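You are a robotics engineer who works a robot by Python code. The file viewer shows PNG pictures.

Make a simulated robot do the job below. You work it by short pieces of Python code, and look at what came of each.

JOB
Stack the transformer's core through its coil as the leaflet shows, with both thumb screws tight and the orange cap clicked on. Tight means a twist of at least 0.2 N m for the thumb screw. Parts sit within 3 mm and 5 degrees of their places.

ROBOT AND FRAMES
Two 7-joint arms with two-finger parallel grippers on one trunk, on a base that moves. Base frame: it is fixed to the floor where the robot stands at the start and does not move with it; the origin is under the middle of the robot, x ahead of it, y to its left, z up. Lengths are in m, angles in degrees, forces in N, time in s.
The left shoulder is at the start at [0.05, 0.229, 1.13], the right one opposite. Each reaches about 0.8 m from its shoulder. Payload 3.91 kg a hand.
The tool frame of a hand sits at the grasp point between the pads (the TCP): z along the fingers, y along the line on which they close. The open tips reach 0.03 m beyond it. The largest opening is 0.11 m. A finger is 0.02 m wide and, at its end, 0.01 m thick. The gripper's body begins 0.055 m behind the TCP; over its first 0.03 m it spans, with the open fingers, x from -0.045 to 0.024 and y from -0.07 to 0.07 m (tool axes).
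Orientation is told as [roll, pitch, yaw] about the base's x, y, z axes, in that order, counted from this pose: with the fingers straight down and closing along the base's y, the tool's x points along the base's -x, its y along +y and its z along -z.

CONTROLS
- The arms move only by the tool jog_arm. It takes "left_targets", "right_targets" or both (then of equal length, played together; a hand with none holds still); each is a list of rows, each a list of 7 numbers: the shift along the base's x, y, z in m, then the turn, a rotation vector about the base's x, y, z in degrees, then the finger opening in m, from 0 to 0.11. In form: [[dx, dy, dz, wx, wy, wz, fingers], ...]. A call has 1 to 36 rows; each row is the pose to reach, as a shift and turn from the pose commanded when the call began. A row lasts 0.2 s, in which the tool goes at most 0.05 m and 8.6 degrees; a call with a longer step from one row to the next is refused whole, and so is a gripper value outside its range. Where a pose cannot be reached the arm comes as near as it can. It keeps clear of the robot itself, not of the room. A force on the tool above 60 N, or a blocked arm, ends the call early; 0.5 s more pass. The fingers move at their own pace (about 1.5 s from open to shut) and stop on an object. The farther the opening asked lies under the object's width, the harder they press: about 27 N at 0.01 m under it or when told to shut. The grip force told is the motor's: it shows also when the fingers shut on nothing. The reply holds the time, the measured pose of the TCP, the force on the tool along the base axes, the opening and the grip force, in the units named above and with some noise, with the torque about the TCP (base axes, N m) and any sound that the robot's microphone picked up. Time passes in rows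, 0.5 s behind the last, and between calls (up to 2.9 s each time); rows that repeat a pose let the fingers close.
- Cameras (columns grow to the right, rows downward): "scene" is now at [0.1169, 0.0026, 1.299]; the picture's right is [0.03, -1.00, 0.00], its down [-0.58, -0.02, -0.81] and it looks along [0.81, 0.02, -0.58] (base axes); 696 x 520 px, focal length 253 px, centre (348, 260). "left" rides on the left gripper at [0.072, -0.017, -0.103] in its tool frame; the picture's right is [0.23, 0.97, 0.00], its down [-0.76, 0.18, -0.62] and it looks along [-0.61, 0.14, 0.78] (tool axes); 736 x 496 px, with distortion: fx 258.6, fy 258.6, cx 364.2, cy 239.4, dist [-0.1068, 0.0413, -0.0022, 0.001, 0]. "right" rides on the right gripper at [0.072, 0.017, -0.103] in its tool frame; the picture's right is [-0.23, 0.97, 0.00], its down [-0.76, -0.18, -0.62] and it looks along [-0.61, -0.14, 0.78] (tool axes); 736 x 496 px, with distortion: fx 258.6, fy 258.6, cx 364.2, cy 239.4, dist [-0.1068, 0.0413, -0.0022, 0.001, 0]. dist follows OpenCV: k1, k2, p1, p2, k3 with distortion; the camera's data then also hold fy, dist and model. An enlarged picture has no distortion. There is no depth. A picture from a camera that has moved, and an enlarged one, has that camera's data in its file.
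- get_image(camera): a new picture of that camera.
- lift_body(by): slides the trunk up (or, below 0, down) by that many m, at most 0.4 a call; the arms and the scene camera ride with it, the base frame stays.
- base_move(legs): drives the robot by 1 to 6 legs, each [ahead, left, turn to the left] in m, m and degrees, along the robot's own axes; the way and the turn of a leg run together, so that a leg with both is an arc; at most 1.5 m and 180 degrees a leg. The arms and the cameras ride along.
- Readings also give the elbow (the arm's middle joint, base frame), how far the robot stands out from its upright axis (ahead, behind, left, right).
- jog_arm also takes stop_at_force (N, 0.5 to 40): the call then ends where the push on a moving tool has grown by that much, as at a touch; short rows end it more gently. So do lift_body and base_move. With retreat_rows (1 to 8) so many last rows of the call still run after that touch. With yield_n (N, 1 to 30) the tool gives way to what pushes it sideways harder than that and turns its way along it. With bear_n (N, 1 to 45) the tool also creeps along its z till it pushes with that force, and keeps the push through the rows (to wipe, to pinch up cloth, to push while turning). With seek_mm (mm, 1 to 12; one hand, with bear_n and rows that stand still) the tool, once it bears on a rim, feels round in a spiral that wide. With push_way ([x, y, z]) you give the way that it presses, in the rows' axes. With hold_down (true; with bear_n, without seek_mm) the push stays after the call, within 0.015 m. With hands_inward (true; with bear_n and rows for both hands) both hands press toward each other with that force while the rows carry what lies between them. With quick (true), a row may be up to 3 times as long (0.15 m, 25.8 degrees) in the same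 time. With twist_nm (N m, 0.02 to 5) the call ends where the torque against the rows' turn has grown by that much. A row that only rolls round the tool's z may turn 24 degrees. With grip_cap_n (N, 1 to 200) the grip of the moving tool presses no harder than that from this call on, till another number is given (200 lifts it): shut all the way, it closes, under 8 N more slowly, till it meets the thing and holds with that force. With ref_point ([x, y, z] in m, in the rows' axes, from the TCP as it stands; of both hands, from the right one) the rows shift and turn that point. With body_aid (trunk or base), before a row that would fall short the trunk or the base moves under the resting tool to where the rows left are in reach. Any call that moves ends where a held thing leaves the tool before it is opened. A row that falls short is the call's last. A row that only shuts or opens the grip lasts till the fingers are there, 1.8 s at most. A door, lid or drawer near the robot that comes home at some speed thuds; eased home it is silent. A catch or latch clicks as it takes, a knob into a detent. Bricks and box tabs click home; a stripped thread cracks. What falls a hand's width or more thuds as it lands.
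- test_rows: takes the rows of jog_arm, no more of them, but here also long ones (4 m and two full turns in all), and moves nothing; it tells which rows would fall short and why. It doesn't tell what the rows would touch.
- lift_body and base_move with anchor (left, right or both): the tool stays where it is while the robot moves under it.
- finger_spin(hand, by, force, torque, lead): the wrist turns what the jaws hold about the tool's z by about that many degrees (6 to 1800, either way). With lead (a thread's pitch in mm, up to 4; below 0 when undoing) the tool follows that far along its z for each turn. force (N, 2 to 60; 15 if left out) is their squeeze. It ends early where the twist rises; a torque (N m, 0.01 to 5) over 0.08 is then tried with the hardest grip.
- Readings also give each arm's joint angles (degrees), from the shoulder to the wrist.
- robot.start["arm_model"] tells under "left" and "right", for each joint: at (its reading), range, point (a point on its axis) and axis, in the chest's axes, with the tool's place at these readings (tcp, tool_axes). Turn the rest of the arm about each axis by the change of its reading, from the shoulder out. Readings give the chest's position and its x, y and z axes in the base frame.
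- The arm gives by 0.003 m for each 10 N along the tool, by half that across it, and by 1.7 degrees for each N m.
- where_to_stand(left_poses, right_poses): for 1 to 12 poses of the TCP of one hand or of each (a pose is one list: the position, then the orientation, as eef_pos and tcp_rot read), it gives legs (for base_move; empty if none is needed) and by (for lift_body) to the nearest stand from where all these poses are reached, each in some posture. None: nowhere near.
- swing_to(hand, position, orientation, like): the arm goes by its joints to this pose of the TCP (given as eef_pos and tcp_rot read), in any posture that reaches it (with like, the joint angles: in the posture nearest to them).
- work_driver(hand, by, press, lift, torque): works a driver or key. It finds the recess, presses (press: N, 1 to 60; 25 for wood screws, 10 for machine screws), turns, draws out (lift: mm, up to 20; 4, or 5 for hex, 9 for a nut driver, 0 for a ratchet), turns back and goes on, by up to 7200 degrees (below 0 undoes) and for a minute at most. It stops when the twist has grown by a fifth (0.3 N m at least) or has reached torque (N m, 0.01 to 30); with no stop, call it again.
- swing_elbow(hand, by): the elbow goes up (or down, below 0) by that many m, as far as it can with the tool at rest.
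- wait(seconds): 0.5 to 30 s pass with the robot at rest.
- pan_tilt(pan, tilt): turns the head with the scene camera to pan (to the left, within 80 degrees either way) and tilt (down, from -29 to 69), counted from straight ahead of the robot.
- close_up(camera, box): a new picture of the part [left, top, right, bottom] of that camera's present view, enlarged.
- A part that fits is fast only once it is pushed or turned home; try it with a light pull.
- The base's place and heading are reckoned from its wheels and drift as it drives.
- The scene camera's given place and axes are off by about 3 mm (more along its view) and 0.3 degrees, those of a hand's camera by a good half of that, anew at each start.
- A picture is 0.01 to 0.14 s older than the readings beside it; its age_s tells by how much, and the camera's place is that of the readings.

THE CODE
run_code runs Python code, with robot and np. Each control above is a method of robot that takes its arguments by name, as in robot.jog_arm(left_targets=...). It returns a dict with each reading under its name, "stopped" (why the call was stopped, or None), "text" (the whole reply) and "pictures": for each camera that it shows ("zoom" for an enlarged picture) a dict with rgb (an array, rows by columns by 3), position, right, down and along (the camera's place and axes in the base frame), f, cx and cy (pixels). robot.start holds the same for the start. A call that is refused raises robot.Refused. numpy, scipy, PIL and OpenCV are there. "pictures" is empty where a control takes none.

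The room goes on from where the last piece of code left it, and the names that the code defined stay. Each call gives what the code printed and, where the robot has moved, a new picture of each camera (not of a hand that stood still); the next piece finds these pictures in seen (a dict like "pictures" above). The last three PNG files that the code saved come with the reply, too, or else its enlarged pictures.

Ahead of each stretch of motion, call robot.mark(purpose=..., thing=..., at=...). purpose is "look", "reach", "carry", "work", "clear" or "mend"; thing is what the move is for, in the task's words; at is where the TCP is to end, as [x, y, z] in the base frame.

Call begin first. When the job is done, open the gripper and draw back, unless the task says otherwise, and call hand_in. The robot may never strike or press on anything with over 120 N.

Request:
begin()

```text
The code runs in /workdir/runs/start0.
time: 0.0
left_eef_pos: [0.5297, 0.2202, 1.0548]
left_tcp_rot: [0.0, 0.0, 0.0]
left_contact_force: [-1.0, -0.2, 0.4]
left_torque: [0.01, -0.05, 0.04]
left_gripper_width: 0.1101
left_gripper_force: 0.0
left_joint angles: [87.1, 35.1, -63.6, 79.9, 82.9, -113.8, 42.8]
left_elbow: [0.3164, 0.3929, 1.1234]
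right_eef_pos: [0.3254, -0.1392, 1.1558]
right_tcp_rot: [0.1, 0.0, 0.0]
right_contact_force: [-0.3, -0.9, 0.0]
right_torque: [-0.03, -0.02, 0.0]
right_gripper_width: 0.11
right_gripper_force: 0.1
right_joint angles: [106.0, 37.8, -63.9, 115.3, -60.7, 115.2, -92.8]
right_elbow: [0.2948, -0.4033, 1.2069]
trunk travel left (down, up): [-0.35, 0.153]
robot x, y, heading: [0.0002, -0.0031, 0.1]
stands out: [0.578, 0.295, 0.466, 0.473]
chest position: [0.0005, 0.0002, 1.13]
chest axes: [[1.0, 0.0, 0.0], [0.0, 1.0, 0.0], [0.0, 0.0, 1.0]]
head pan, tilt: [1.7, 35.7]
at 0 s; pictures: scene, right, left
```

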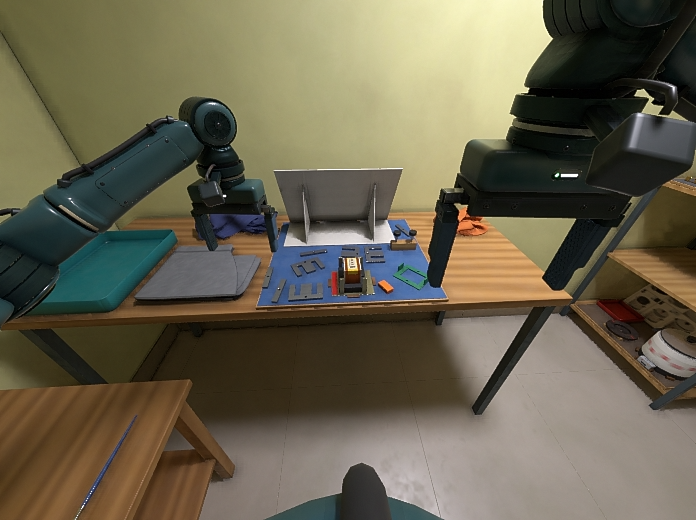

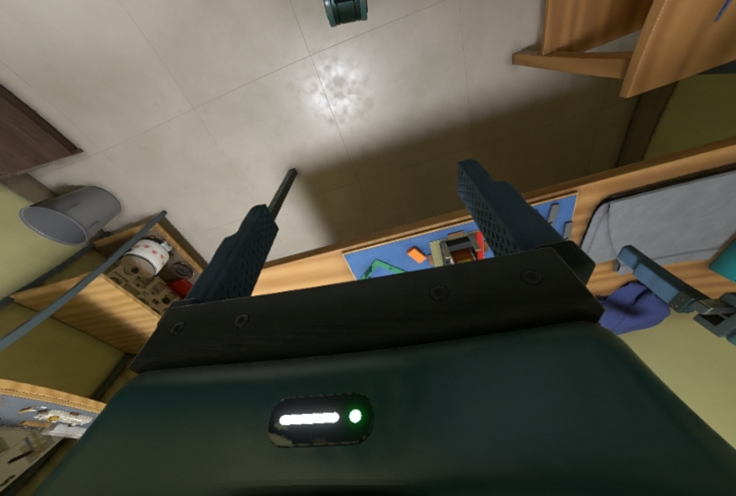

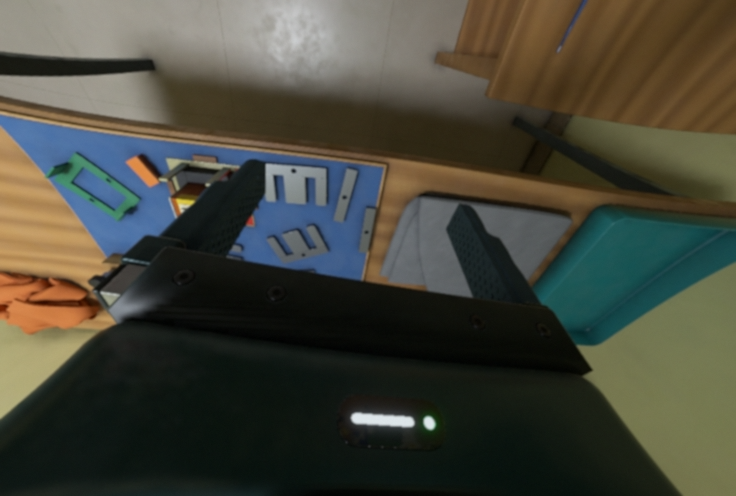

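```python
from PIL import Image
print(robot.start.keys())
print({k:v for k,v in robot.start['pictures']['scene'].items() if k!='rgb'})
r=robot.close_up(camera='scene',box=[250,160,460,320])
print(r['text'])
r=robot.close_up(camera='scene',box=[290,235,405,305])
r=robot.close_up(camera='scene',box=[350,215,450,305])
```

```text
dict_keys(['stopped', 'text', 'time', 'left_eef_pos', 'left_tcp_rot', 'left_contact_force', 'left_torque', 'left_gripper_width', 'left_gripper_force', 'left_joint angles', 'left_elbow', 'right_eef_pos', 'right_tcp_rot', 'right_contact_force', 'right_torque', 'right_gripper_width', 'right_gripper_force', 'right_joint angles', 'right_elbow', 'trunk travel left (down, up)', 'robot x, y, heading', 'stands out', 'chest position', 'chest axes', 'head pan, tilt', 'pictures', 'arm_model'])
{'position': array([0.1169, 0.0026, 1.299 ]), 'right': array([ 0.0294, -0.9996,  0.    ]), 'down': array([-0.5837, -0.0171, -0.8118]), 'along': array([ 0.8115,  0.0238, -0.5839]), 'f': 252.6, 'cx': 348.0, 'cy': 260.0, 'age_s': 0.068}
3.25 times; it has an f, cx and cy of its own
at 0 s; pictures: 002_zoom.png, 003_zoom.png, 004_zoom.png
```

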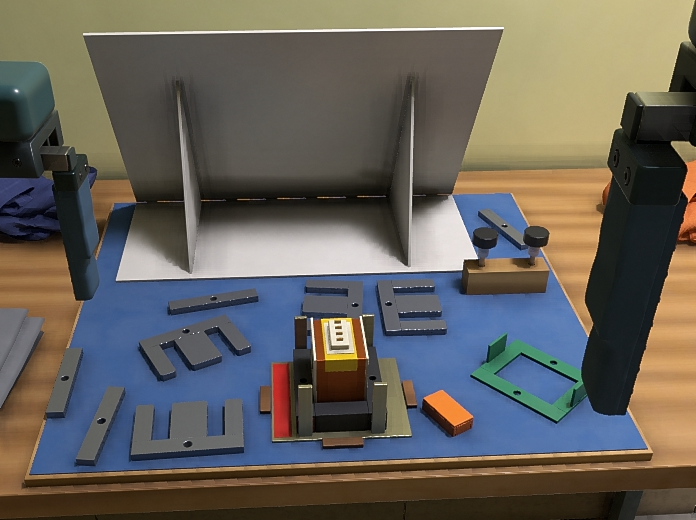

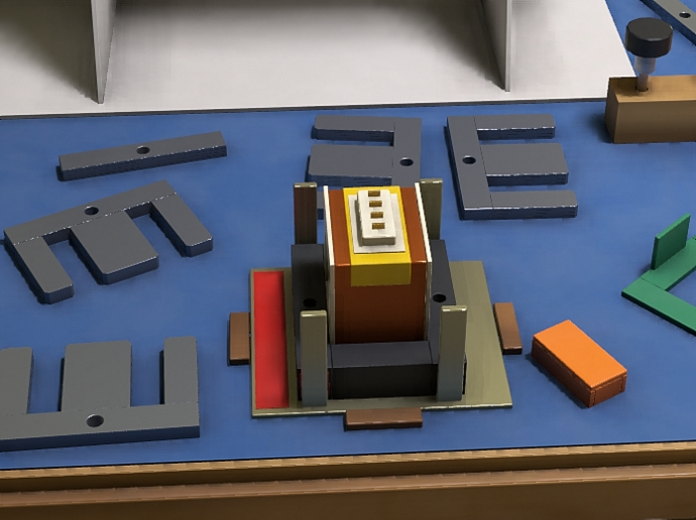

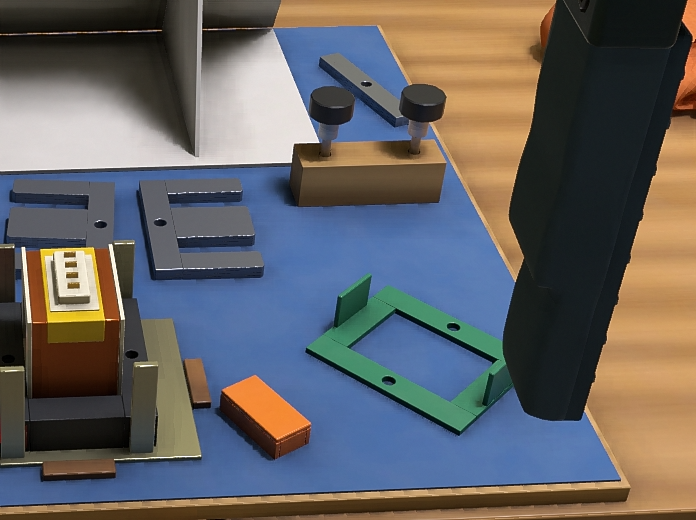

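```python
import cv2, json
S=robot.start['pictures']
for k in S: print(k,{a:b for a,b in S[k].items() if a!='rgb'})
print(json.dumps(robot.start['arm_model'],default=lambda o:o.tolist()))
zl=robot.close_up(camera='left',box=[20,110,400,330])['pictures']['zoom']
zr=robot.close_up(camera='right',box=[330,170,600,320])['pictures']['zoom']
print({a:b for a,b in zl.items() if a!='rgb'})
print({a:b for a,b in zr.items() if a!='rgb'})
```

```text
scene {'position': array([0.1169, 0.0026, 1.299 ]), 'right': array([ 0.0294, -0.9996,  0.    ]), 'down': array([-0.5837, -0.0171, -0.8118]), 'along': array([ 0.8115,  0.0238, -0.5839]), 'f': 252.6, 'cx': 348.0, 'cy': 260.0, 'age_s': 0.068}
right {'position': array([ 0.2508, -0.1201,  1.2584]), 'right': array([0.2276, 0.9738, 0.0031]), 'down': array([ 0.7617, -0.1799,  0.6224]), 'along': array([ 0.6067, -0.1393, -0.7827]), 'f': 258.6, 'cx': 364.2, 'cy': 239.4, 'fy': 258.6, 'dist': array([-0.1068,  0.0413, -0.0022,  0.001 ,  0.    ]), 'model': 'radial', 'age_s': 0.079}
left {'position': array([0.4576, 0.2031, 1.158 ]), 'right': array([-2.259e-01,  9.741e-01, -1.000e-04]), 'down': array([0.7612, 0.1766, 0.6241]), 'along': array([ 0.608 ,  0.1409, -0.7814]), 'f': 258.6, 'cx': 364.2, 'cy': 239.4, 'fy': 258.6, 'dist': array([-0.1068,  0.0413, -0.0022,  0.001 ,  0.    ]), 'model': 'radial', 'age_s': 0.061}
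{"left": {"at": [87.09, 35.06, -63.62, 79.94, 82.86, -113.83, 42.83], "range": [[-66.0, 170.0], [-23.0, 147.0], [-147.0, 147.0], [2.0, 144.0], [-164.0, 164.0], [-115.0, 115.0], [-172.0, 172.0]], "point": [[0.05, 0.1646, 0.0], [0.05, 0.229, 0.0], [0.126, 0.2824, -0.0039], [0.3142, 0.3924, -0.0045], [0.3928, 0.3466, 0.032], [0.5297, 0.2198, 0.1144], [0.5297, 0.2197, 0.0594]], "axis": [[0.0, -1.0, 0.0], [0.0507, 0.0, 0.9987], [-0.8175, -0.5744, 0.0415], [0.2095, -0.3638, -0.9076], [-0.671, 0.6217, -0.404], [-0.6797, -0.7335, 0.0001], [0.0001, 0.0001, 1.0]], "slides": [false, false, false, false, false, false, false], "tcp": [0.5297, 0.2197, -0.0756], "tool_axes": [[-1.0, -0.0001, 0.0001], [-0.0001, 1.0, -0.0001], [-0.0001, -0.0001, -1.0]]}, "right": {"at": [106.05, 37.81, -63.89, 115.28, -60.68, 115.16, -92.77], "range": [[-66.0, 170.0], [-23.0, 147.0], [-147.0, 147.0], [2.0, 144.0], [-164.0, 164.0], [-115.0, 115.0], [-172.0, 172.0]], "point": [[0.05, -0.1646, 0.0], [0.05, -0.229, 0.0], [0.1206, -0.286, 0.0203], [0.2935, -0.4048, 0.0792], [0.315, -0.3232, 0.129], [0.324, -0.1389, 0.2161], [0.324, -0.1388, 0.1611]], "axis": [[0.0, -1.0, 0.0], [0.2764, 0.0, -0.961], [0.7593, -0.613, 0.2184], [-0.5075, -0.3477, 0.7884], [0.0441, 0.9033, 0.4268], [-0.9988, 0.0489, -0.0002], [0.0003, 0.0018, -1.0]], "slides": [false, false, false, false, false, false, false], "tcp": [0.324, -0.1386, 0.0261], "tool_axes": [[-1.0, 0.0006, -0.0003], [0.0006, 1.0, 0.0018], [0.0003, 0.0018, -1.0]]}}
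{'position': array([0.4576, 0.2031, 1.158 ]), 'right': array([-2.259e-01,  9.741e-01, -1.000e-04]), 'down': array([0.7612, 0.1766, 0.6241]), 'along': array([ 0.608 ,  0.1409, -0.7814]), 'f': 475.5, 'cx': 668.5, 'cy': 286.1, 'age_s': 0.061}
{'position': array([ 0.2508, -0.1201,  1.2584]), 'right': array([0.2276, 0.9738, 0.0031]), 'down': array([ 0.7617, -0.1799,  0.6224]), 'along': array([ 0.6067, -0.1393, -0.7827]), 'f': 663.3, 'cx': 88.8, 'cy': 232.1, 'age_s': 0.079}
at 0 s; pictures: 005_zoom.png, 006_zoom.png
```

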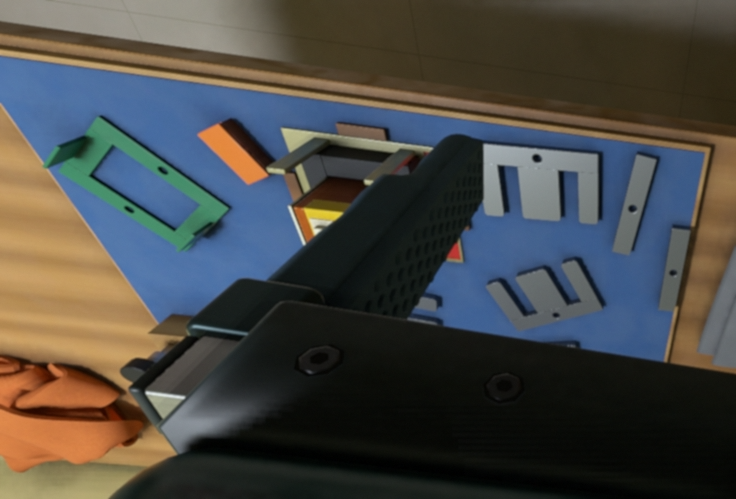

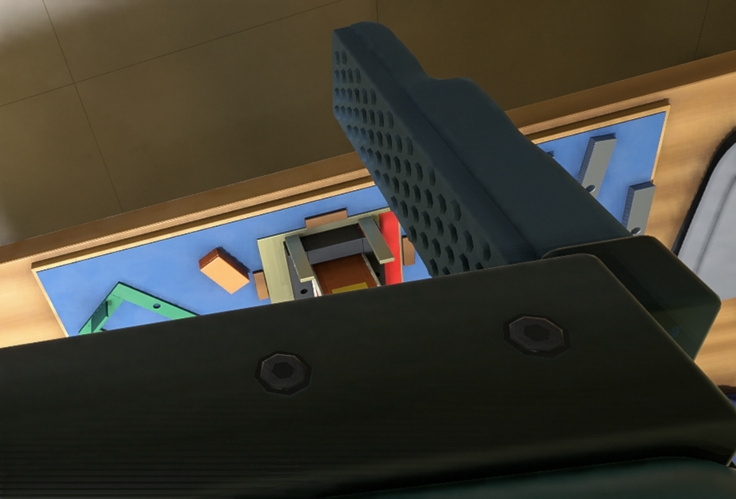

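```python
def ray(p,u,v):
    if 'dist' in p and p['dist'] is not None:
        K=np.array([[p['f'],0,p['cx']],[0,p.get('fy',p['f']),p['cy']],[0,0,1]])
        x,y=cv2.undistortPointsIter(np.array([[[u,v]]],float),K,np.array(p['dist']),None,None,(3,50,1e-9))[0,0] if hasattr(cv2,'undistortPointsIter') else cv2.undistortPoints(np.array([[[u,v]]],float),K,np.array(p['dist']))[0,0]
    else:
        x=(u-p['cx'])/p['f']; y=(v-p['cy'])/p['f']
    d=np.array(p['along'])+x*np.array(p['right'])+y*np.array(p['down'])
    return np.array(p['position']),d/np.linalg.norm(d)
def onz(p,u,v,z):
    o,d=ray(p,u,v); return o+d*(z-o[2])/d[2]
def tri(*obs):
    A=np.zeros((3,3));b=np.zeros(3);R=[]
    for p,u,v in obs:
        o,d=ray(p,u,v);M=np.eye(3)-np.outer(d,d);A+=M;b+=M@o;R.append((o,M))
    X=np.linalg.solve(A,b)
    return X,[round(float(np.linalg.norm(M@(X-o))),4) for o,M in R]
def proj(p,X):
    X=np.atleast_2d(X)-p['position']
    x=X@p['right']/(X@p['along']);y=X@p['down']/(X@p['along'])
    if 'dist' in p:
        k1,k2,p1,p2,k3=p['dist'];r2=x*x+y*y;f=1+k1*r2+k2*r2*r2+k3*r2**3
        x,y=x*f+2*p1*x*y+p2*(r2+2*x*x),y*f+p1*(r2+2*y*y)+2*p2*x*y
    return np.c_[x*p['f']+p['cx'],y*p['f']+p['cy']]
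np.set_printoptions(precision=4,suppress=True)
zs=robot.close_up(camera='scene',box=[250,160,460,320])['pictures']['zoom']
print(tri((zs,187,443),(zl,537,158)))
print(tri((zs,103,420),(zl,632,208),(zr,591,189)))
print(tri((zs,187,331),(zl,556,315)))
print(tri((zs,24,479),(zl,712,145),(zr,669,101)))
print(tri((zs,652,452),(zr,32,266)))
print(tri((zs,522,389),(zl,163,170),(zr,158,306)))
for n,(u,v) in dict(hl=(132,202),hr=(452,196),bl=(117,280),br=(478,271),matbl=(115,204),matbr=(512,194)).items(): print(n,onz(zs,u,v,0.85))
```

```text
(array([0.6326, 0.1373, 0.7998]), [0.0007, 0.0007])
(array([0.6579, 0.2182, 0.8015]), [0.001, 0.0013, 0.0014])
(array([0.7995, 0.1654, 0.798 ]), [0.0008, 0.0008])
(array([0.5954, 0.2713, 0.7872]), [0.0015, 0.0008, 0.0022])
(array([ 0.631 , -0.2613,  0.8017]), [0.0004, 0.0004])
(array([ 0.7135, -0.1606,  0.798 ]), [0.0046, 0.0015, 0.0033])
hl [0.9833 0.2567 0.85  ]
hr [ 1.01   -0.1232  0.85  ]
bl [0.8128 0.2342 0.85  ]
br [ 0.8408 -0.1338  0.85  ]
matbl [0.9777 0.2756 0.85  ]
matbr [ 1.0175 -0.1959  0.85  ]
at 0 s; pictures: 007_zoom.png
```

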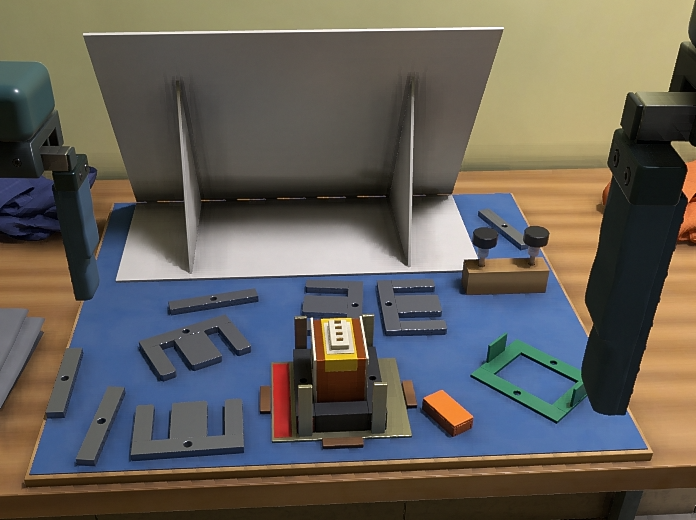

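```python
Z=0.793
for n,(u,v) in dict(hl=(132,202),hr=(452,196),bl=(117,280),br=(478,271),matbl=(115,204),matbr=(512,194),tableback=(560,170),tablefront=(350,500)).items(): print(n,onz(zs,u,v,Z))
# top corners of leaflet: assume the same width as hinge
hl=onz(zs,132,202,Z);hr=onz(zs,452,196,Z);W=np.linalg.norm(hl-hr)
for z in np.arange(0.95,1.12,0.02):
    a=onz(zs,84,34,z);b=onz(zs,503,28,z);print(round(z,2),a,b,round(np.linalg.norm(a-b),3),round(W,3))
z1=robot.close_up(camera='scene',box=[315,245,390,305])['pictures']['zoom']
z2=robot.close_up(camera='scene',box=[252,240,345,310])['pictures']['zoom']
z3=robot.close_up(camera='scene',box=[360,210,440,270])['pictures']['zoom']
```

```text
hl [1.0933 0.2889 0.793 ]
hr [ 1.1234 -0.1392  0.793 ]
bl [0.9012 0.2636 0.793 ]
br [ 0.9328 -0.1511  0.793 ]
matbl [1.0869 0.3102 0.793 ]
matbr [ 1.1318 -0.2211  0.793 ]
tableback [ 1.2098 -0.3015  0.793 ]
tablefront [ 0.5768 -0.0041  0.793 ]
0.95 [1.3068 0.3839 0.95  ] [ 1.3543 -0.2217  0.95  ] 0.607 0.429
0.97 [1.2386 0.362  0.97  ] [ 1.2834 -0.2088  0.97  ] 0.573 0.429
0.99 [1.1704 0.3402 0.99  ] [ 1.2125 -0.196   0.99  ] 0.538 0.429
1.01 [1.1022 0.3183 1.01  ] [ 1.1416 -0.1831  1.01  ] 0.503 0.429
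1.03 [1.034  0.2965 1.03  ] [ 1.0707 -0.1703  1.03  ] 0.468 0.429
1.05 [0.9659 0.2746 1.05  ] [ 0.9997 -0.1574  1.05  ] 0.433 0.429
1.07 [0.8977 0.2528 1.07  ] [ 0.9288 -0.1445  1.07  ] 0.399 0.429
1.09 [0.8295 0.2309 1.09  ] [ 0.8579 -0.1317  1.09  ] 0.364 0.429
1.11 [0.7613 0.2091 1.11  ] [ 0.787  -0.1188  1.11  ] 0.329 0.429
at 0 s; pictures: 008_zoom.png, 009_zoom.png, 010_zoom.png
```

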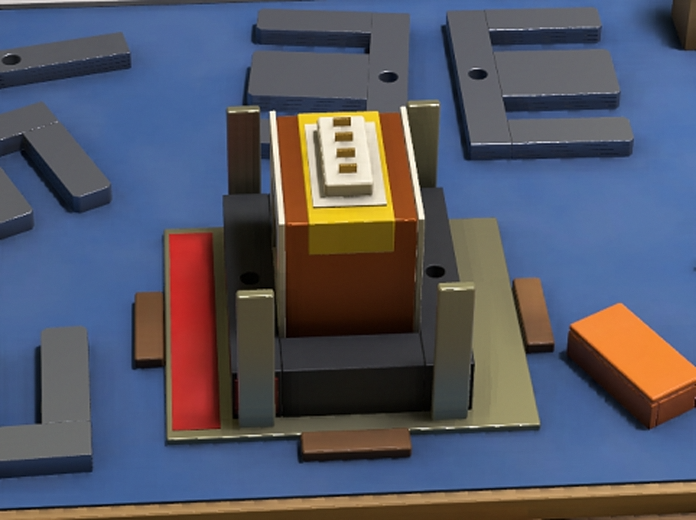

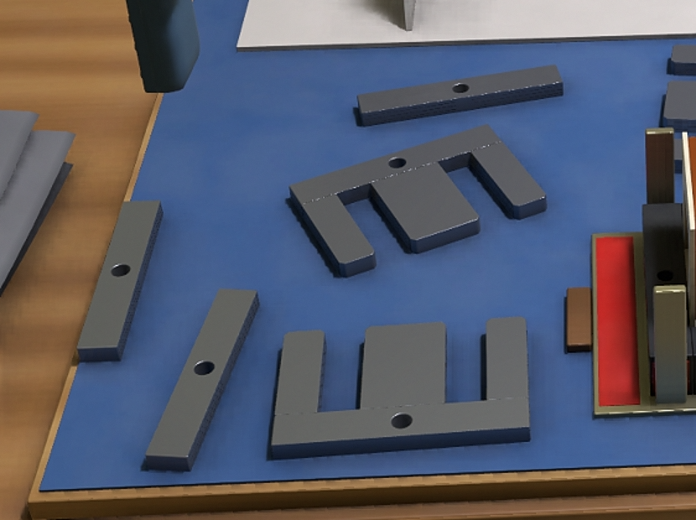

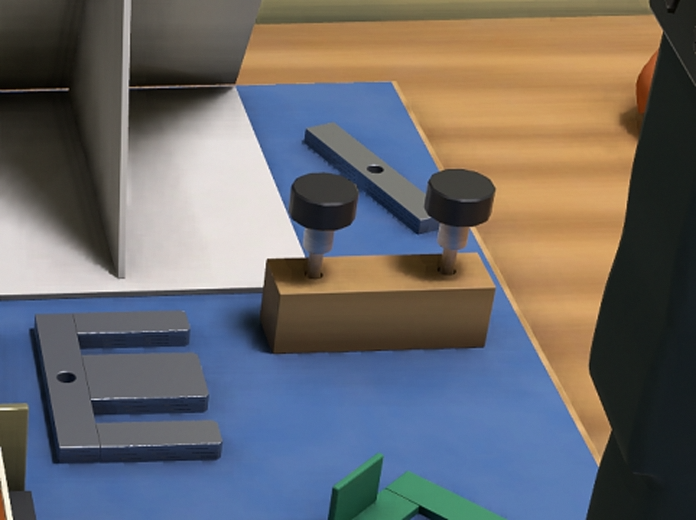

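```python
from scipy.spatial.transform import Rotation as Ro
R0=np.diag([-1.,1,-1])
def RM(rpy): return Ro.from_euler('xyz',rpy,degrees=True).as_matrix()@R0
def RPY(R): return Ro.from_matrix(R@R0.T).as_euler('xyz',degrees=True)
CAM={}
for h in ('left','right'):
    R=RM(robot.start[h+'_tcp_rot']);p=np.array(robot.start[h+'_eef_pos']);c=S[h]
    CAM[h]=dict(position=R.T@(c['position']-p),right=R.T@c['right'],down=R.T@c['down'],along=R.T@c['along'])
    print(h,CAM[h])
def simcam(h,p,R):
    c=dict(S[h]);c.pop('rgb')
    c['position']=p+R@CAM[h]['position']
    for k in('right','down','along'):c[k]=R@CAM[h][k]
    return c
LF=np.array([[1.093,0.289,0.793],[1.123,-0.139,0.793],[0.966,0.275,1.05],[1.0,-0.157,1.05]])
for p,rpy in [([1.0,0.03,1.2],[0,-12,180]),([1.0,0.03,1.2],[0,12,180]),([1.0,0.0,1.2],[0,12,160]),([0.98,0.0,1.2],[0,15,150]),([1.0,-0.05,1.2],[0,0,120])]:
    R=RM(rpy);c=simcam('right',np.array(p),R)
    print(p,rpy,'z',R[:,2],'cam',c['position'],proj(c,LF).round().tolist())
    print(robot.where_to_stand(right_poses=[list(p)+list(rpy)])['text'])
print(robot.where_to_stand(right_poses=[[1.03,-0.18,0.82,0,0,30]])['text'])
print(robot.where_to_stand(right_poses=[[1.03,-0.18,0.82,0,0,30],[0.69,-0.07,0.86,0,0,90]],left_poses=[[0.65,0.137,0.82,0,0,0],[0.69,0.06,0.86,0,0,-90]])['text'])
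a=robot.close_up(camera='scene',box=[60,150,260,400])['pictures']['zoom']
```

```text
left {'position': array([ 0.0721, -0.0171, -0.1032]), 'right': array([0.2259, 0.9741, 0.0001]), 'down': array([-0.7612,  0.1766, -0.6241]), 'along': array([-0.608 ,  0.1409,  0.7814])}
right {'position': array([ 0.0746,  0.0193, -0.1026]), 'right': array([-0.2276,  0.9738, -0.0014]), 'down': array([-0.7617, -0.1788, -0.6227]), 'along': array([-0.6067, -0.1407,  0.7825])}
[1.0, 0.03, 1.2] [0, -12, 180] z [-0.2079  0.     -0.9781] cam [1.0943 0.0107 1.2848] [[163.0, 15.0], [476.0, -167.0], [158.0, 193.0], [576.0, 52.0]]
legs: [[0.375, 0.075, 0.0], [0.0, 0.0, 60.0]]
by: 0.0
[1.0, 0.03, 1.2] [0, 12, 180] z [ 0.2079 -0.     -0.9781] cam [1.0516 0.0107 1.3158] [[234.0, 126.0], [455.0, 47.0], [185.0, 241.0], [558.0, 131.0]]
legs: [[0.45, 0.15, 0.0], [0.0, 0.0, 15.0]]
by: 0.0
[1.0, 0.0, 1.2] [0, 12, 160] z [ 0.1954 -0.0711 -0.9781] cam [ 1.0419 -0.0358  1.3158] [[236.0, 182.0], [404.0, 32.0], [217.0, 298.0], [517.0, 77.0]]
legs: [[0.45, 0.15, 0.0], [0.0, 0.0, 15.0]]
by: 0.0
[0.98, 0.0, 1.2] [0, 15, 150] z [ 0.2241 -0.1294 -0.9659] cam [ 1.0098 -0.0395  1.3184] [[244.0, 207.0], [380.0, 34.0], [234.0, 317.0], [489.0, 39.0]]
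legs: [[0.375, 0.15, 0.0], [0.0, 0.0, 15.0]]
by: 0.1
[1.0, -0.05, 1.2] [0, 0, 120] z [ 0.  0. -1.] cam [ 1.0206 -0.1242  1.3026] [[287.0, 230.0], [303.0, 9.0], [328.0, 327.0], [403.0, 2.0]]
legs: [[0.375, 0.0, 0.0], [0.0, 0.0, 60.0]]
by: 0.0
legs: [[0.45, 0.0, 0.0], [0.0, 0.0, 15.0]]
by: 0.0
legs: [[0.45, -0.075, 0.0], [0.0, 0.0, 15.0]]
by: 0.0
at 0 s; pictures: scene, 018_zoom.png
```

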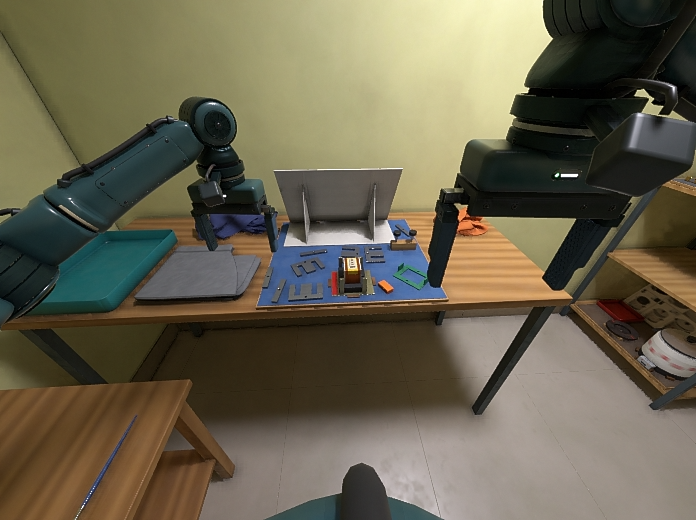

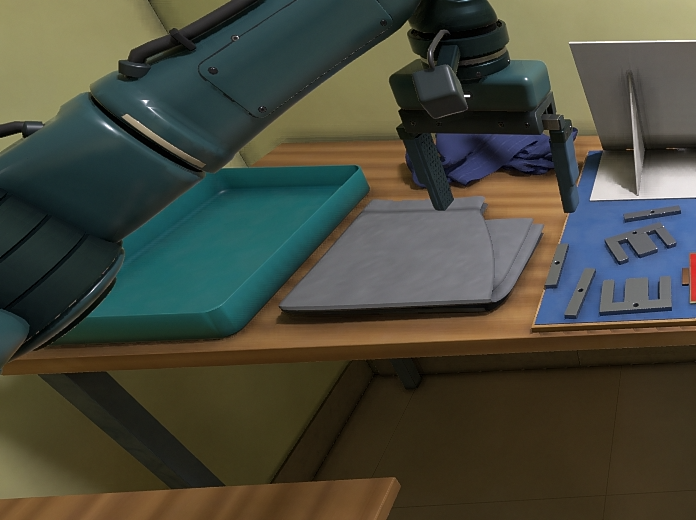

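```python
from scipy.optimize import least_squares
AM=robot.start['arm_model']
def fk(h,q,full=False):
    m=AM[h];R=np.eye(3);t=np.zeros(3);pts=[]
    for i in range(7):
        a=np.array(m['axis'][i],float);a/=np.linalg.norm(a);p=np.array(m['point'][i])
        pts.append(R@p+t)
        Ri=Ro.from_rotvec(a*np.radians(q[i]-m['at'][i])).as_matrix()
        t=t+R@(p-Ri@p);R=R@Ri
    P=R@np.array(m['tcp'])+t;T=R@np.array(m['tool_axes']).T
    return (P,T,pts) if full else (P,T)
def ik(h,P,T,q0=None,w=0.0005):
    m=AM[h];rg=np.array(m['range']);q0=np.clip(np.array(q0 if q0 is not None else m['at'],float),rg[:,0]+1,rg[:,1]-1)
    mid=rg.mean(1);half=(rg[:,1]-rg[:,0])/2
    def f(q):
        p,t=fk(h,q);return np.r_[(p-P)*10,Ro.from_matrix(t@T.T).as_rotvec()*2,w*20*((q-mid)/half)**3]
    r=least_squares(f,q0,bounds=(rg[:,0],rg[:,1]),x_scale=50)
    p,t=fk(h,r.x)
    return r.x,np.linalg.norm(p-P),np.degrees(np.linalg.norm(Ro.from_matrix(t@T.T).as_rotvec()))
def tochest(P,R,stand,zc=1.13):
    Rb=Ro.from_euler('z',stand[2],degrees=True).as_matrix()
    return Rb.T@(np.array(P)-[stand[0],stand[1],zc]),Rb.T@R
print('wall',onz(a,400,372,0),onz(a,690,360,0),onz(a,375,378,0))
print('I4',onz(z3,375,169,0.80))
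st=(0.40,0,4)
for p,rpy in [([1.02,0.1,1.2],[0,5,184]),([1.02,0.08,1.2],[0,10,190]),([1.01,0.1,1.17],[0,5,190]),([1.0,0.12,1.17],[0,0,190]),([1.02,0.12,1.17],[0,5,195]),([0.99,0.12,1.15],[0,0,195])]:
    R=RM(rpy);c=simcam('left',np.array(p),R)
    q,e,ea=ik('left',*tochest(p,R,st),q0=[87,35,-63,40,83,-100,160])
    q2,e2,ea2=ik('left',*tochest(p,R,st),q0=[87,35,-63,40,83,-100,-140])
    print(p,rpy,'z',R[:,2],'cam',c['position'],proj(c,LF).round().tolist());print('   ',q.round(),round(e,4),round(ea,1),q2.round(),round(e2,4),round(ea2,1))
for h,p,rpy in [('right',[1.03,-0.18,0.82],[0,0,30]),('right',[1.03,-0.18,0.82],[0,-15,30]),('right',[0.69,-0.07,0.86],[0,0,94]),('left',[0.69,0.06,0.86],[0,0,-86]),('left',[0.63,0.137,0.82],[0,0,0]),('left',[0.63,0.137,0.82],[0,0,-180]),('right',[0.66,-0.1,0.82],[0,0,30])]:
    q,e,ea=ik(h,*tochest(p,RM(rpy),st));print(h,p,rpy,q.round(),round(e,4),round(ea,1),fk(h,q,True)[2][3])
```

```text
wall [1.1403 1.0272 0.    ] [1.2133 0.141  0.    ] [1.1158 1.0911 0.    ]
I4 [ 1.0292 -0.1948  0.8   ]
[1.02, 0.1, 1.2] [0, 5, 184] z [ 0.0869  0.0061 -0.9962] cam [1.0815 0.1214 1.3091] [[261.0, 32.0], [501.0, 98.0], [182.0, 153.0], [554.0, 228.0]]
    [ 116.  -13. -147.    2.  153. -104.  172.] 0.0306 22.9 [ 115.  -12.  -82.    8.   89. -106. -159.] 0.0155 4.1
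[1.02, 0.08, 1.2] [0, 10, 190] z [ 0.171   0.0302 -0.9848] cam [1.0693 0.1061 1.3142] [[257.0, 41.0], [480.0, 128.0], [155.0, 140.0], [525.0, 250.0]]
    [ 116.  -14. -147.    2.  153. -101.  172.] 0.0353 29.7 [ 115.  -14.  -81.    8.   85. -103. -152.] 0.0103 2.7
[1.01, 0.1, 1.17] [0, 5, 190] z [ 0.0858  0.0151 -0.9962] cam [1.0689 0.1278 1.2791] [[263.0, 7.0], [509.0, 111.0], [155.0, 129.0], [559.0, 252.0]]
    [ 113.  -12. -147.    2.  152. -105.  172.] 0.0334 28.1 [ 112.  -13.  -80.    8.   85. -106. -153.] 0.0046 1.2
[1.0, 0.12, 1.17] [0, 0, 190] z [ 0.  0. -1.] cam [1.068  0.1494 1.2732] [[277.0, -28.0], [533.0, 91.0], [178.0, 114.0], [580.0, 242.0]]
    [ 113.  -11. -147.    2.  151. -110.  172.] 0.0326 26.5 [ 112.  -10.  -81.    8.   88. -111. -155.] 0.0055 1.4
[1.02, 0.12, 1.17] [0, 5, 195] z [ 0.0842  0.0226 -0.9962] cam [1.0763 0.1528 1.2791] [[282.0, 13.0], [509.0, 135.0], [174.0, 132.0], [548.0, 276.0]]
    [ 113.  -10. -147.    2.  151. -104.  172.] 0.0367 30.8 [ 112.  -11.  -80.    8.   85. -106. -150.] 0.0076 2.0
[0.99, 0.12, 1.15] [0, 0, 195] z [ 0.  0. -1.] cam [1.0552 0.1552 1.2532] [[283.0, -55.0], [539.0, 104.0], [158.0, 86.0], [581.0, 262.0]]
    [ 112.  -11. -147.    2.  150. -110.  172.] 0.038 31.1 [ 111.   -2.  -92.   24.  102. -108. -141.] 0.0 0.0
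right [1.03, -0.18, 0.82] [0, 0, 30] [  83.   25. -102.   55.  -90.   73. -172.] 0.0099 4.6 [ 0.3366 -0.342  -0.0396]
right [1.03, -0.18, 0.82] [0, -15, 30] [  84.   33. -104.   65.  -90.   57. -172.] 0.0009 0.5 [ 0.3187 -0.3808 -0.0348]
right [0.69, -0.07, 0.86] [0, 0, 94] [  96.   31. -114.  132. -101.   71. -168.] 0.0 0.0 [ 0.3257 -0.3708  0.0192]
left [0.69, 0.06, 0.86] [0, 0, -86] [  87.   23. -104.  125.   79.  -79.   14.] 0.0 0.0 [ 0.3433  0.3297 -0.0185]
left [0.63, 0.137, 0.82] [0, 0, 0] [  72.   40. -104.  140.   61.  -85.   98.] 0.0 0.0 [ 0.2848  0.4153 -0.0818]
left [0.63, 0.137, 0.82] [0, 0, -180] [  99.   43. -147.  118.  147.  -20.  172.] 0.0577 45.0 [0.2827 0.434  0.0182]
right [0.66, -0.1, 0.82] [0, 0, 30] [  78.   39. -109.  137. -116.   80. -104.] 0.0 0.0 [ 0.2966 -0.4087 -0.0581]
at 0 s; pictures: none, as the robot has not moved
```

```python
from scipy.spatial.transform import Slerp
from scipy.interpolate import PchipInterpolator
state=dict(robot.start)
GRIP={'left':0.11,'right':0.11}
def upd(r):
    for k,v in r.items():
        if k not in('pictures','text'): state[k]=v
    return r
def pose(h): return np.array(state[h+'_eef_pos'],float),RM(state[h+'_tcp_rot'])
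def plan(h,wps,v=0.04,w=8.0,n=None,ease=True,start=None):
    """wps: list of (pos, R or rpy or None, grip or None); a smooth path through them -> rows"""
    p0,Rs=start or pose(h);P=[p0];Rl=[Rs];G=[GRIP[h]]
    for p,R,g in wps:
        P.append(P[-1] if p is None else np.array(p,float))
        Rl.append(Rl[-1] if R is None else (RM(R) if np.ndim(R)==1 else np.array(R)))
        G.append(G[-1] if g is None else g)
    P=np.array(P);RR=Ro.from_matrix(np.array(Rl))
    seg=[max(np.linalg.norm(P[i+1]-P[i])/v,np.degrees((RR[i+1]*RR[i].inv()).magnitude())/w,0.3) for i in range(len(P)-1)]
    s=np.r_[0,np.cumsum(seg)];fp=PchipInterpolator(s,P);fr=Slerp(s,RR)
    N=n or max(1,int(np.ceil(s[-1]*(1.12 if ease else 1))))
    while True:
        t=np.arange(N+1)/N
        if ease and N>=3:
            a=min(0.3,2.0/N);vel=lambda x:np.clip(np.minimum(x/a+0.25,(1-x)/a+0.15),0,1)
            x=np.linspace(0,1,400);c=np.r_[0,np.cumsum(vel((x[1:]+x[:-1])/2))];t=np.interp(t,x,c/c[-1])
        ss=np.clip(t*s[-1],0,s[-1]);pp=fp(ss);rr=fr(ss)
        dp=np.linalg.norm(np.diff(pp,axis=0),axis=1).max();dr=np.degrees((rr[1:]*rr[:-1].inv()).magnitude()).max()
        if (dp<=min(0.049,v*1.35) and dr<=8.5) or N>200:break
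        N+=1
    gg=np.interp(ss,s,G);rows=[];prev=np.zeros(3)
    for i in range(1,N+1):
        rv=np.degrees((rr[i]*RR[0].inv()).as_rotvec());m=np.linalg.norm(rv)
        if m>90 and np.linalg.norm(rv*(m-360)/m-prev)<np.linalg.norm(rv-prev): rv=rv*(m-360)/m
        prev=rv
        gi=G[min(len(G)-1,int(np.searchsorted(s,ss[i]-1e-9)))]
        rows.append([float(x) for x in np.r_[pp[i]-p0,rv,gi]])
    return rows
def show(r,h=None):
    for hh in ([h] if h else ['left','right']):
        if hh+'_eef_pos' in r: print(hh,r[hh+'_eef_pos'],r[hh+'_tcp_rot'],'F',r[hh+'_contact_force'],'T',r[hh+'_torque'],'w',r[hh+'_gripper_width'],'gf',r[hh+'_gripper_force'],'q',r[hh+'_joint angles'])
    print('t',r.get('time'),'stopped',r['stopped'])
    ex=[l for l in r['text'].split('\n') if not l.startswith(('left_','right_','time','trunk','robot x','stands','chest','head','at '))]
    if ex:print(ex)
def jog(h,rows,**k):
    r=upd(robot.jog_arm(**{h+'_targets':rows},**k));GRIP[h]=rows[-1][6];show(r,h);return r
def go(h,wps,v=0.04,w=8.0,hold=0,n=None,ease=True,**k):
    rows=plan(h,wps,v,w,n,ease);rows+= [rows[-1]]*hold
    return jog(h,rows,**k)
def test(h,wps,**k):
    rows=plan(h,wps,**k);print(len(rows),'rows:',robot.test_rows(**{h+'_targets':rows[:36]})['text'])
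maskL=np.zeros((496,736),np.uint8)
cv2.fillPoly(maskL,[np.array([(0,400),(90,280),(130,240),(255,158),(268,165),(235,255),(470,290),(445,225),(462,203),(540,300),(595,370),(690,496),(0,496)])],1)
uu,vv=np.meshgrid(np.linspace(0,1,15),np.linspace(0,1,12))
LP=((1-vv)[...,None]*((1-uu)[...,None]*LF[0]+uu[...,None]*LF[1])+vv[...,None]*((1-uu)[...,None]*LF[2]+uu[...,None]*LF[3])).reshape(-1,3)
res=[]
for x in(0.99,1.005,1.02):
 for y in(0.05,0.08,0.11):
  for z in(1.17,1.2):
   for pit in(0,4,8,12):
    for yaw in(178,184,190):
     c=simcam('left',np.array([x,y,z]),RM([0,pit,yaw]));px=proj(c,LP).round().astype(int)
     ok=(px[:,1]>3)&(px[:,1]<495)&(px[:,0]>0)&(px[:,0]<735)
     vis=(maskL[px[ok,1],px[ok,0]]==0).sum()/len(LP)
     res.append((vis,c['position'][0],x,y,z,pit,yaw))
res.sort(reverse=True);k=0
for r_ in res[:60]:
    q,e,ea=ik('left',*tochest(r_[2:5],RM([0,r_[5],r_[6]]),st),q0=[110,0,-85,30,90,-100,-150])
    if e<0.003: print(np.round(r_,3),q.round(),round(e,4));k+=1
    if k>8:break
```

```text
[  1.      1.068   1.005   0.11    1.17    4.    184.   ] [ 112.  -11.  -79.    8.   86. -108. -160.] 0.0024
[  1.      1.055   0.99    0.11    1.2     4.    178.   ] [ 115.  -11.  -80.    8.   88. -111. -165.] 0.0014
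[  1.      1.055   0.99    0.11    1.17    4.    178.   ] [ 114.   -2.  -91.   28.  101. -106. -155.] 0.0
[  1.      1.055   0.99    0.08    1.17    4.    178.   ] [ 113.   -9.  -87.   19.   97. -107. -157.] 0.0
[  1.      1.055   0.99    0.05    1.17    4.    178.   ] [ 113.  -17.  -79.    8.   88. -108. -160.] 0.0029
[  1.      1.053   0.99    0.11    1.2     4.    184.   ] [ 115.  -11.  -80.    8.   88. -111. -159.] 0.0016
[  1.      1.048   0.99    0.11    1.2     8.    178.   ] [ 117.   -1.  -91.   28.  101. -105. -155.] 0.0
[  1.      1.048   0.99    0.08    1.2     8.    178.   ] [ 116.   -9.  -87.   19.   97. -106. -157.] 0.0
[  1.      1.048   0.99    0.08    1.17    8.    178.   ] [ 114.   -2.  -91.   33.  101. -102. -150.] 0.0
at 0 s; pictures: none, as the robot has not moved
```

```python
Pl,Rl=tochest([0.99,0.09,1.17],RM([0,5,181]),st);Pl=Pl+[0,0,1.13]
print(Pl,RPY(Rl))
wps=[([0.56,0.15,1.12],[0,0,-92],None),(Pl,Rl,None)]
test('left',wps)
```

```text
[0.5948 0.0486 1.17  ] [  0.   5. 177.]
26 rows: every row is in reach
at 0 s; pictures: scene
```

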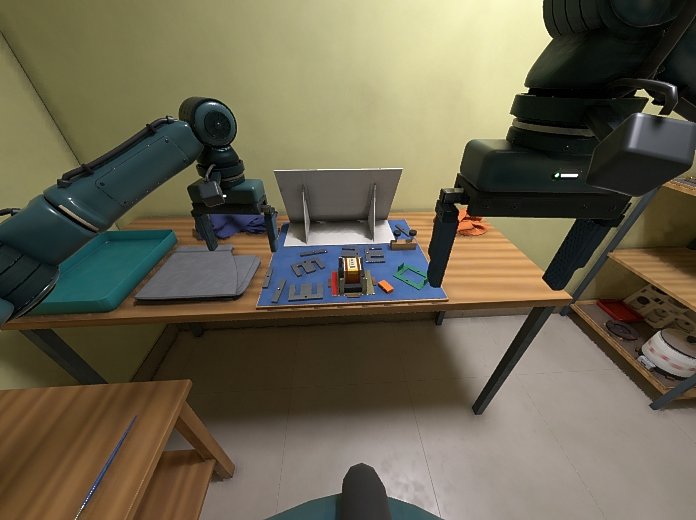

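```python
old={}
for n,b in dict(fix=[310,240,400,307],frame=[370,245,450,305],back=[330,230,410,290]).items():
    old[n]=robot.close_up(camera='scene',box=b)['pictures']['zoom']
old.update(z1=z1,z2=z2,z3=z3,zs=zs)
robot.mark(purpose='look',thing='leaflet',at=[float(x) for x in Pl])
r=go('left',wps)
```

```text
left [0.5943, 0.0488, 1.1682] [0.1, 5.3, 176.8] F [0.3, -0.6, -0.1] T [0.01, 0.01, -0.01] w 0.1101 gf 0.0 q [111.5, -4.6, -81.2, 26.4, 91.0, -107.7, -150.7]
t 5.7 stopped None
["left joints allow a turn about the tool's z of: [20.0, -320.0]"]
at 6 s; pictures: scene, left, 022_zoom.png, 023_zoom.png, 024_zoom.png
```

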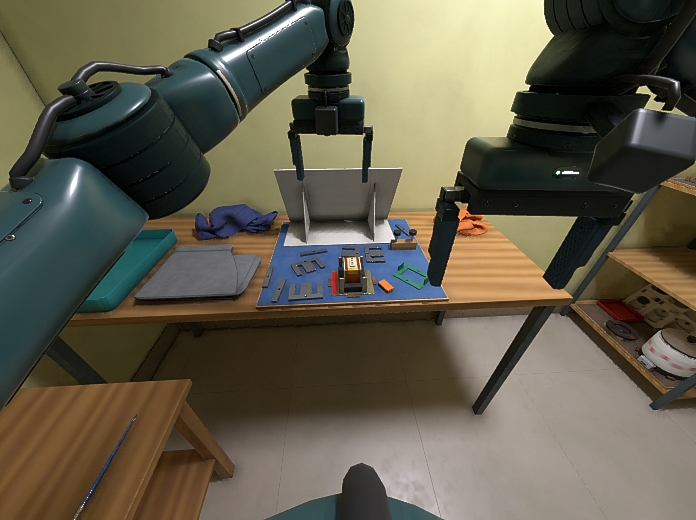

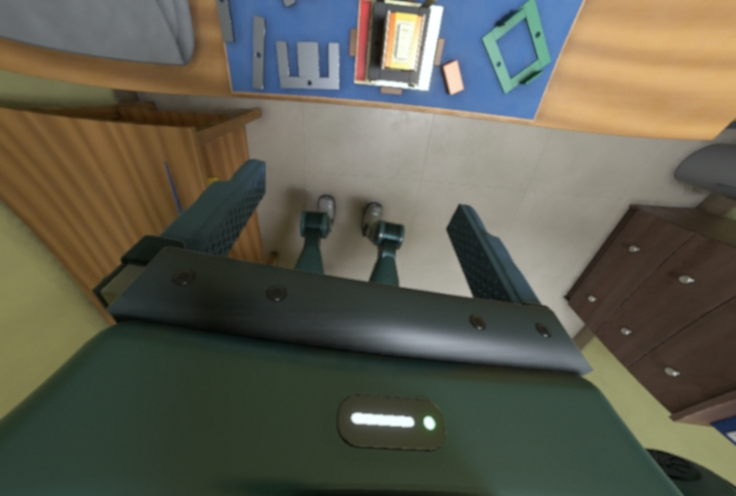

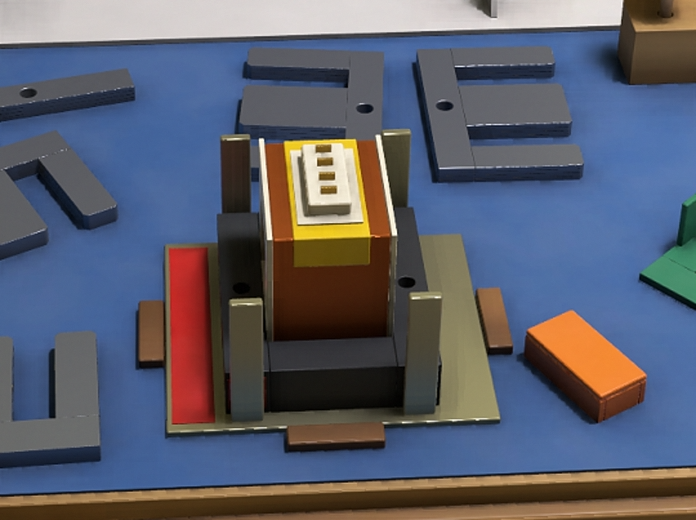

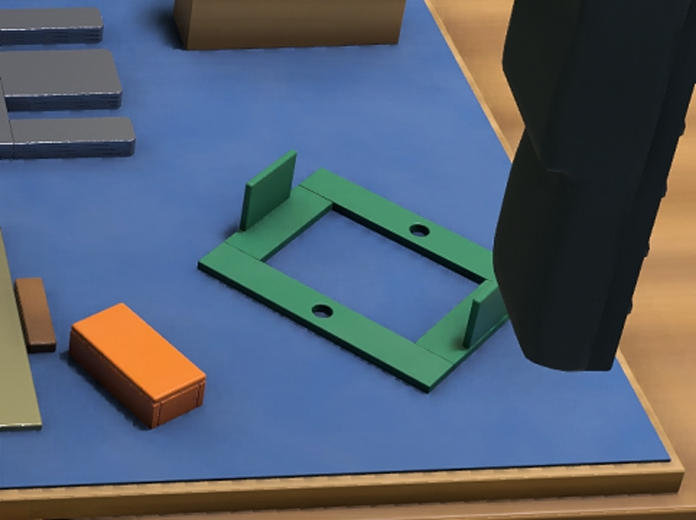

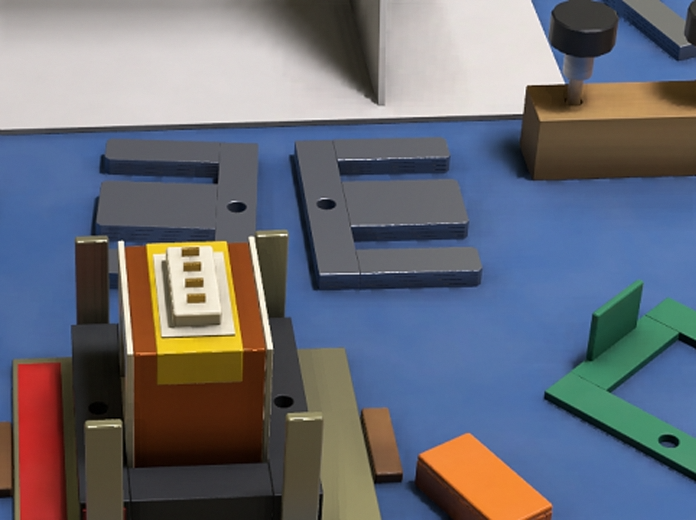

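```python
old['ltop']=robot.close_up(camera='left',box=[320,0,480,108])['pictures']['zoom']
old['lframe']=robot.close_up(camera='left',box=[420,0,580,108])['pictures']['zoom']
old['lE']=robot.close_up(camera='left',box=[200,0,360,108])['pictures']['zoom']
print({a:b for a,b in old['ltop'].items() if a!='rgb'})
print(r['text'])
```

```text
{'position': array([0.659 , 0.0613, 1.2786]), 'right': array([ 0.1734, -0.9847,  0.0192]), 'down': array([-0.8239, -0.1343,  0.5506]), 'along': array([-0.5396, -0.1113, -0.8346]), 'f': 1073.7, 'cx': 210.1, 'cy': 1058.0, 'age_s': 0.091}
time: 5.7
left_eef_pos: [0.5943, 0.0488, 1.1682]
left_tcp_rot: [0.1, 5.3, 176.8]
left_contact_force: [0.3, -0.6, -0.1]
left_torque: [0.01, 0.01, -0.01]
left_gripper_width: 0.1101
left_gripper_force: 0.0
left_joint angles: [111.5, -4.6, -81.2, 26.4, 91.0, -107.7, -150.7]
left_elbow: [0.335, 0.1863, 1.2444]
right_eef_pos: [0.3254, -0.1388, 1.1559]
right_tcp_rot: [0.1, 0.0, 0.0]
right_contact_force: [-0.2, 0.5, -0.7]
right_torque: [-0.05, 0.0, 0.0]
right_gripper_width: 0.11
right_gripper_force: 0.0
right_joint angles: [106.6, 37.9, -64.3, 115.1, -60.4, 115.0, -93.0]
right_elbow: [0.2927, -0.4058, 1.2115]
left joints allow a turn about the tool's z of: [20.0, -320.0]
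trunk travel left (down, up): [-0.35, 0.153]
robot x, y, heading: [0.0002, -0.0031, 0.1]
stands out: [0.685, 0.295, 0.295, 0.473]
chest position: [-0.0011, 0.0002, 1.1291]
chest axes: [[1.0, 0.0001, 0.0], [-0.0001, 1.0, -0.0003], [0.0, 0.0003, 1.0]]
head pan, tilt: [1.7, 35.7]
at 6 s; pictures: 027_zoom.png, 028_zoom.png, 029_zoom.png
```

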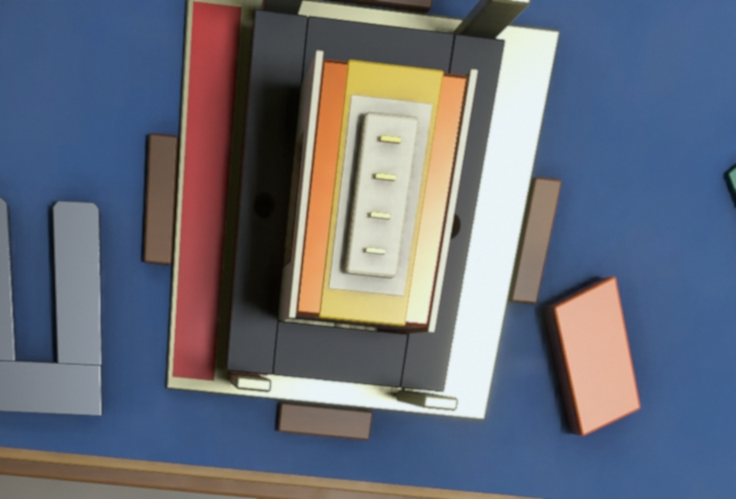

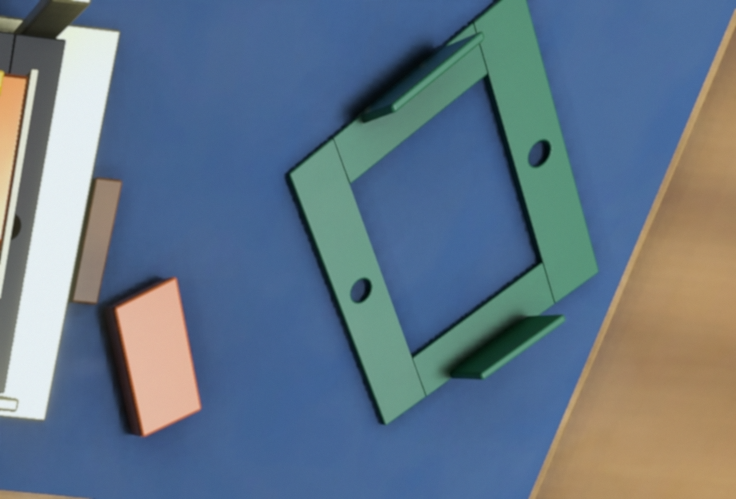

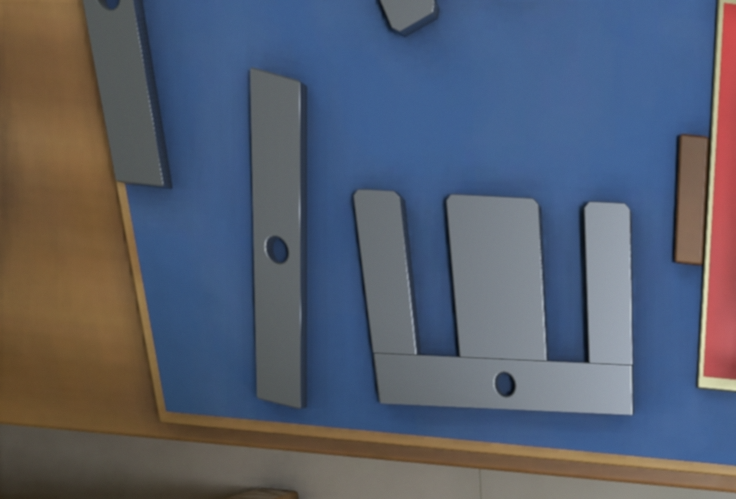

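```python
for x in (1.05,1.1,1.15,1.2,1.3):
    print(x,robot.where_to_stand(right_poses=[[x,-0.2,0.85,0,0,0]],left_poses=[[x,0.25,0.85,0,0,0]])['text'].replace('\n',' | '))
L=seen['left']
print(onz(L,326,196,0.03),onz(L,375,203,0.03),onz(L,326,225,0.03))
print(tri((L,316,212),(S['right'],345,22)), tri((L,391,222),(S['right'],345,22)))
```

```text
1.05 legs: [[0.45, 0.0, 0.0]] | by: -0.1
1.1 legs: None | by: None
1.15 legs: None | by: None
1.2 legs: None | by: None
1.3 legs: None | by: None
[0.0865 0.1385 0.03  ] [ 0.0888 -0.1216  0.03  ] [-0.0879  0.1218  0.03  ]
(array([ 0.2491, -0.0098,  0.6037]), [0.1439, 0.1439]) (array([ 0.1922, -0.1505,  0.4033]), [0.0065, 0.0065])
at 6 s; pictures: scene
```

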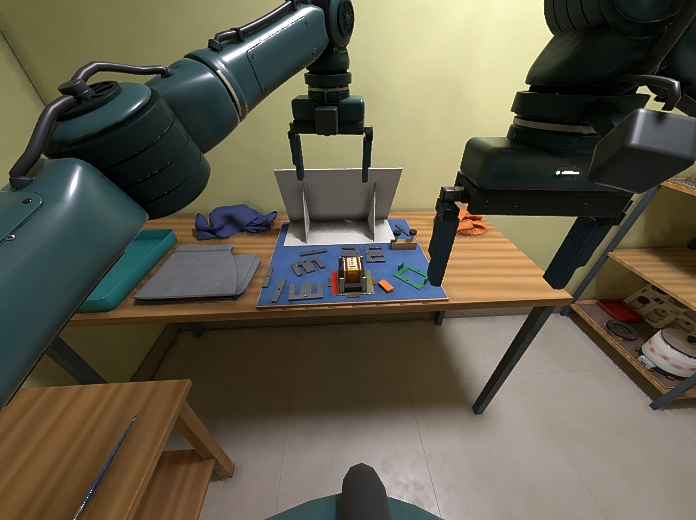

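```python
robot.mark(purpose='look',thing='leaflet',at=[0.99,0.09,1.17])
r=upd(robot.base_move(legs=[[0.40,-0.012,3.9]]));show(r);print(r['robot x, y, heading'])
r=upd(robot.pan_tilt(pan=0,tilt=62));print(r['robot x, y, heading'],r['head pan, tilt'])
```

```text
left [0.9864, 0.0915, 1.1697] [0.0, 5.2, -178.9] F [-0.7, 0.2, 0.4] T [-0.02, -0.03, -0.01] w 0.1101 gf 0.0 q [111.5, -4.6, -81.2, 26.4, 91.0, -107.7, -150.5]
right [0.7306, -0.1135, 1.1558] [0.1, 0.1, 4.0] F [-0.7, -0.5, 0.4] T [0.0, -0.02, 0.02] w 0.11 gf 0.0 q [106.6, 37.9, -64.3, 115.1, -60.4, 115.0, -93.0]
t 8.2 stopped None
[0.3998, 0.0024, 4.0]
[0.4003, 0.0025, 4.0] [0.0, 61.9]
at 10 s; pictures: scene, right, left
```

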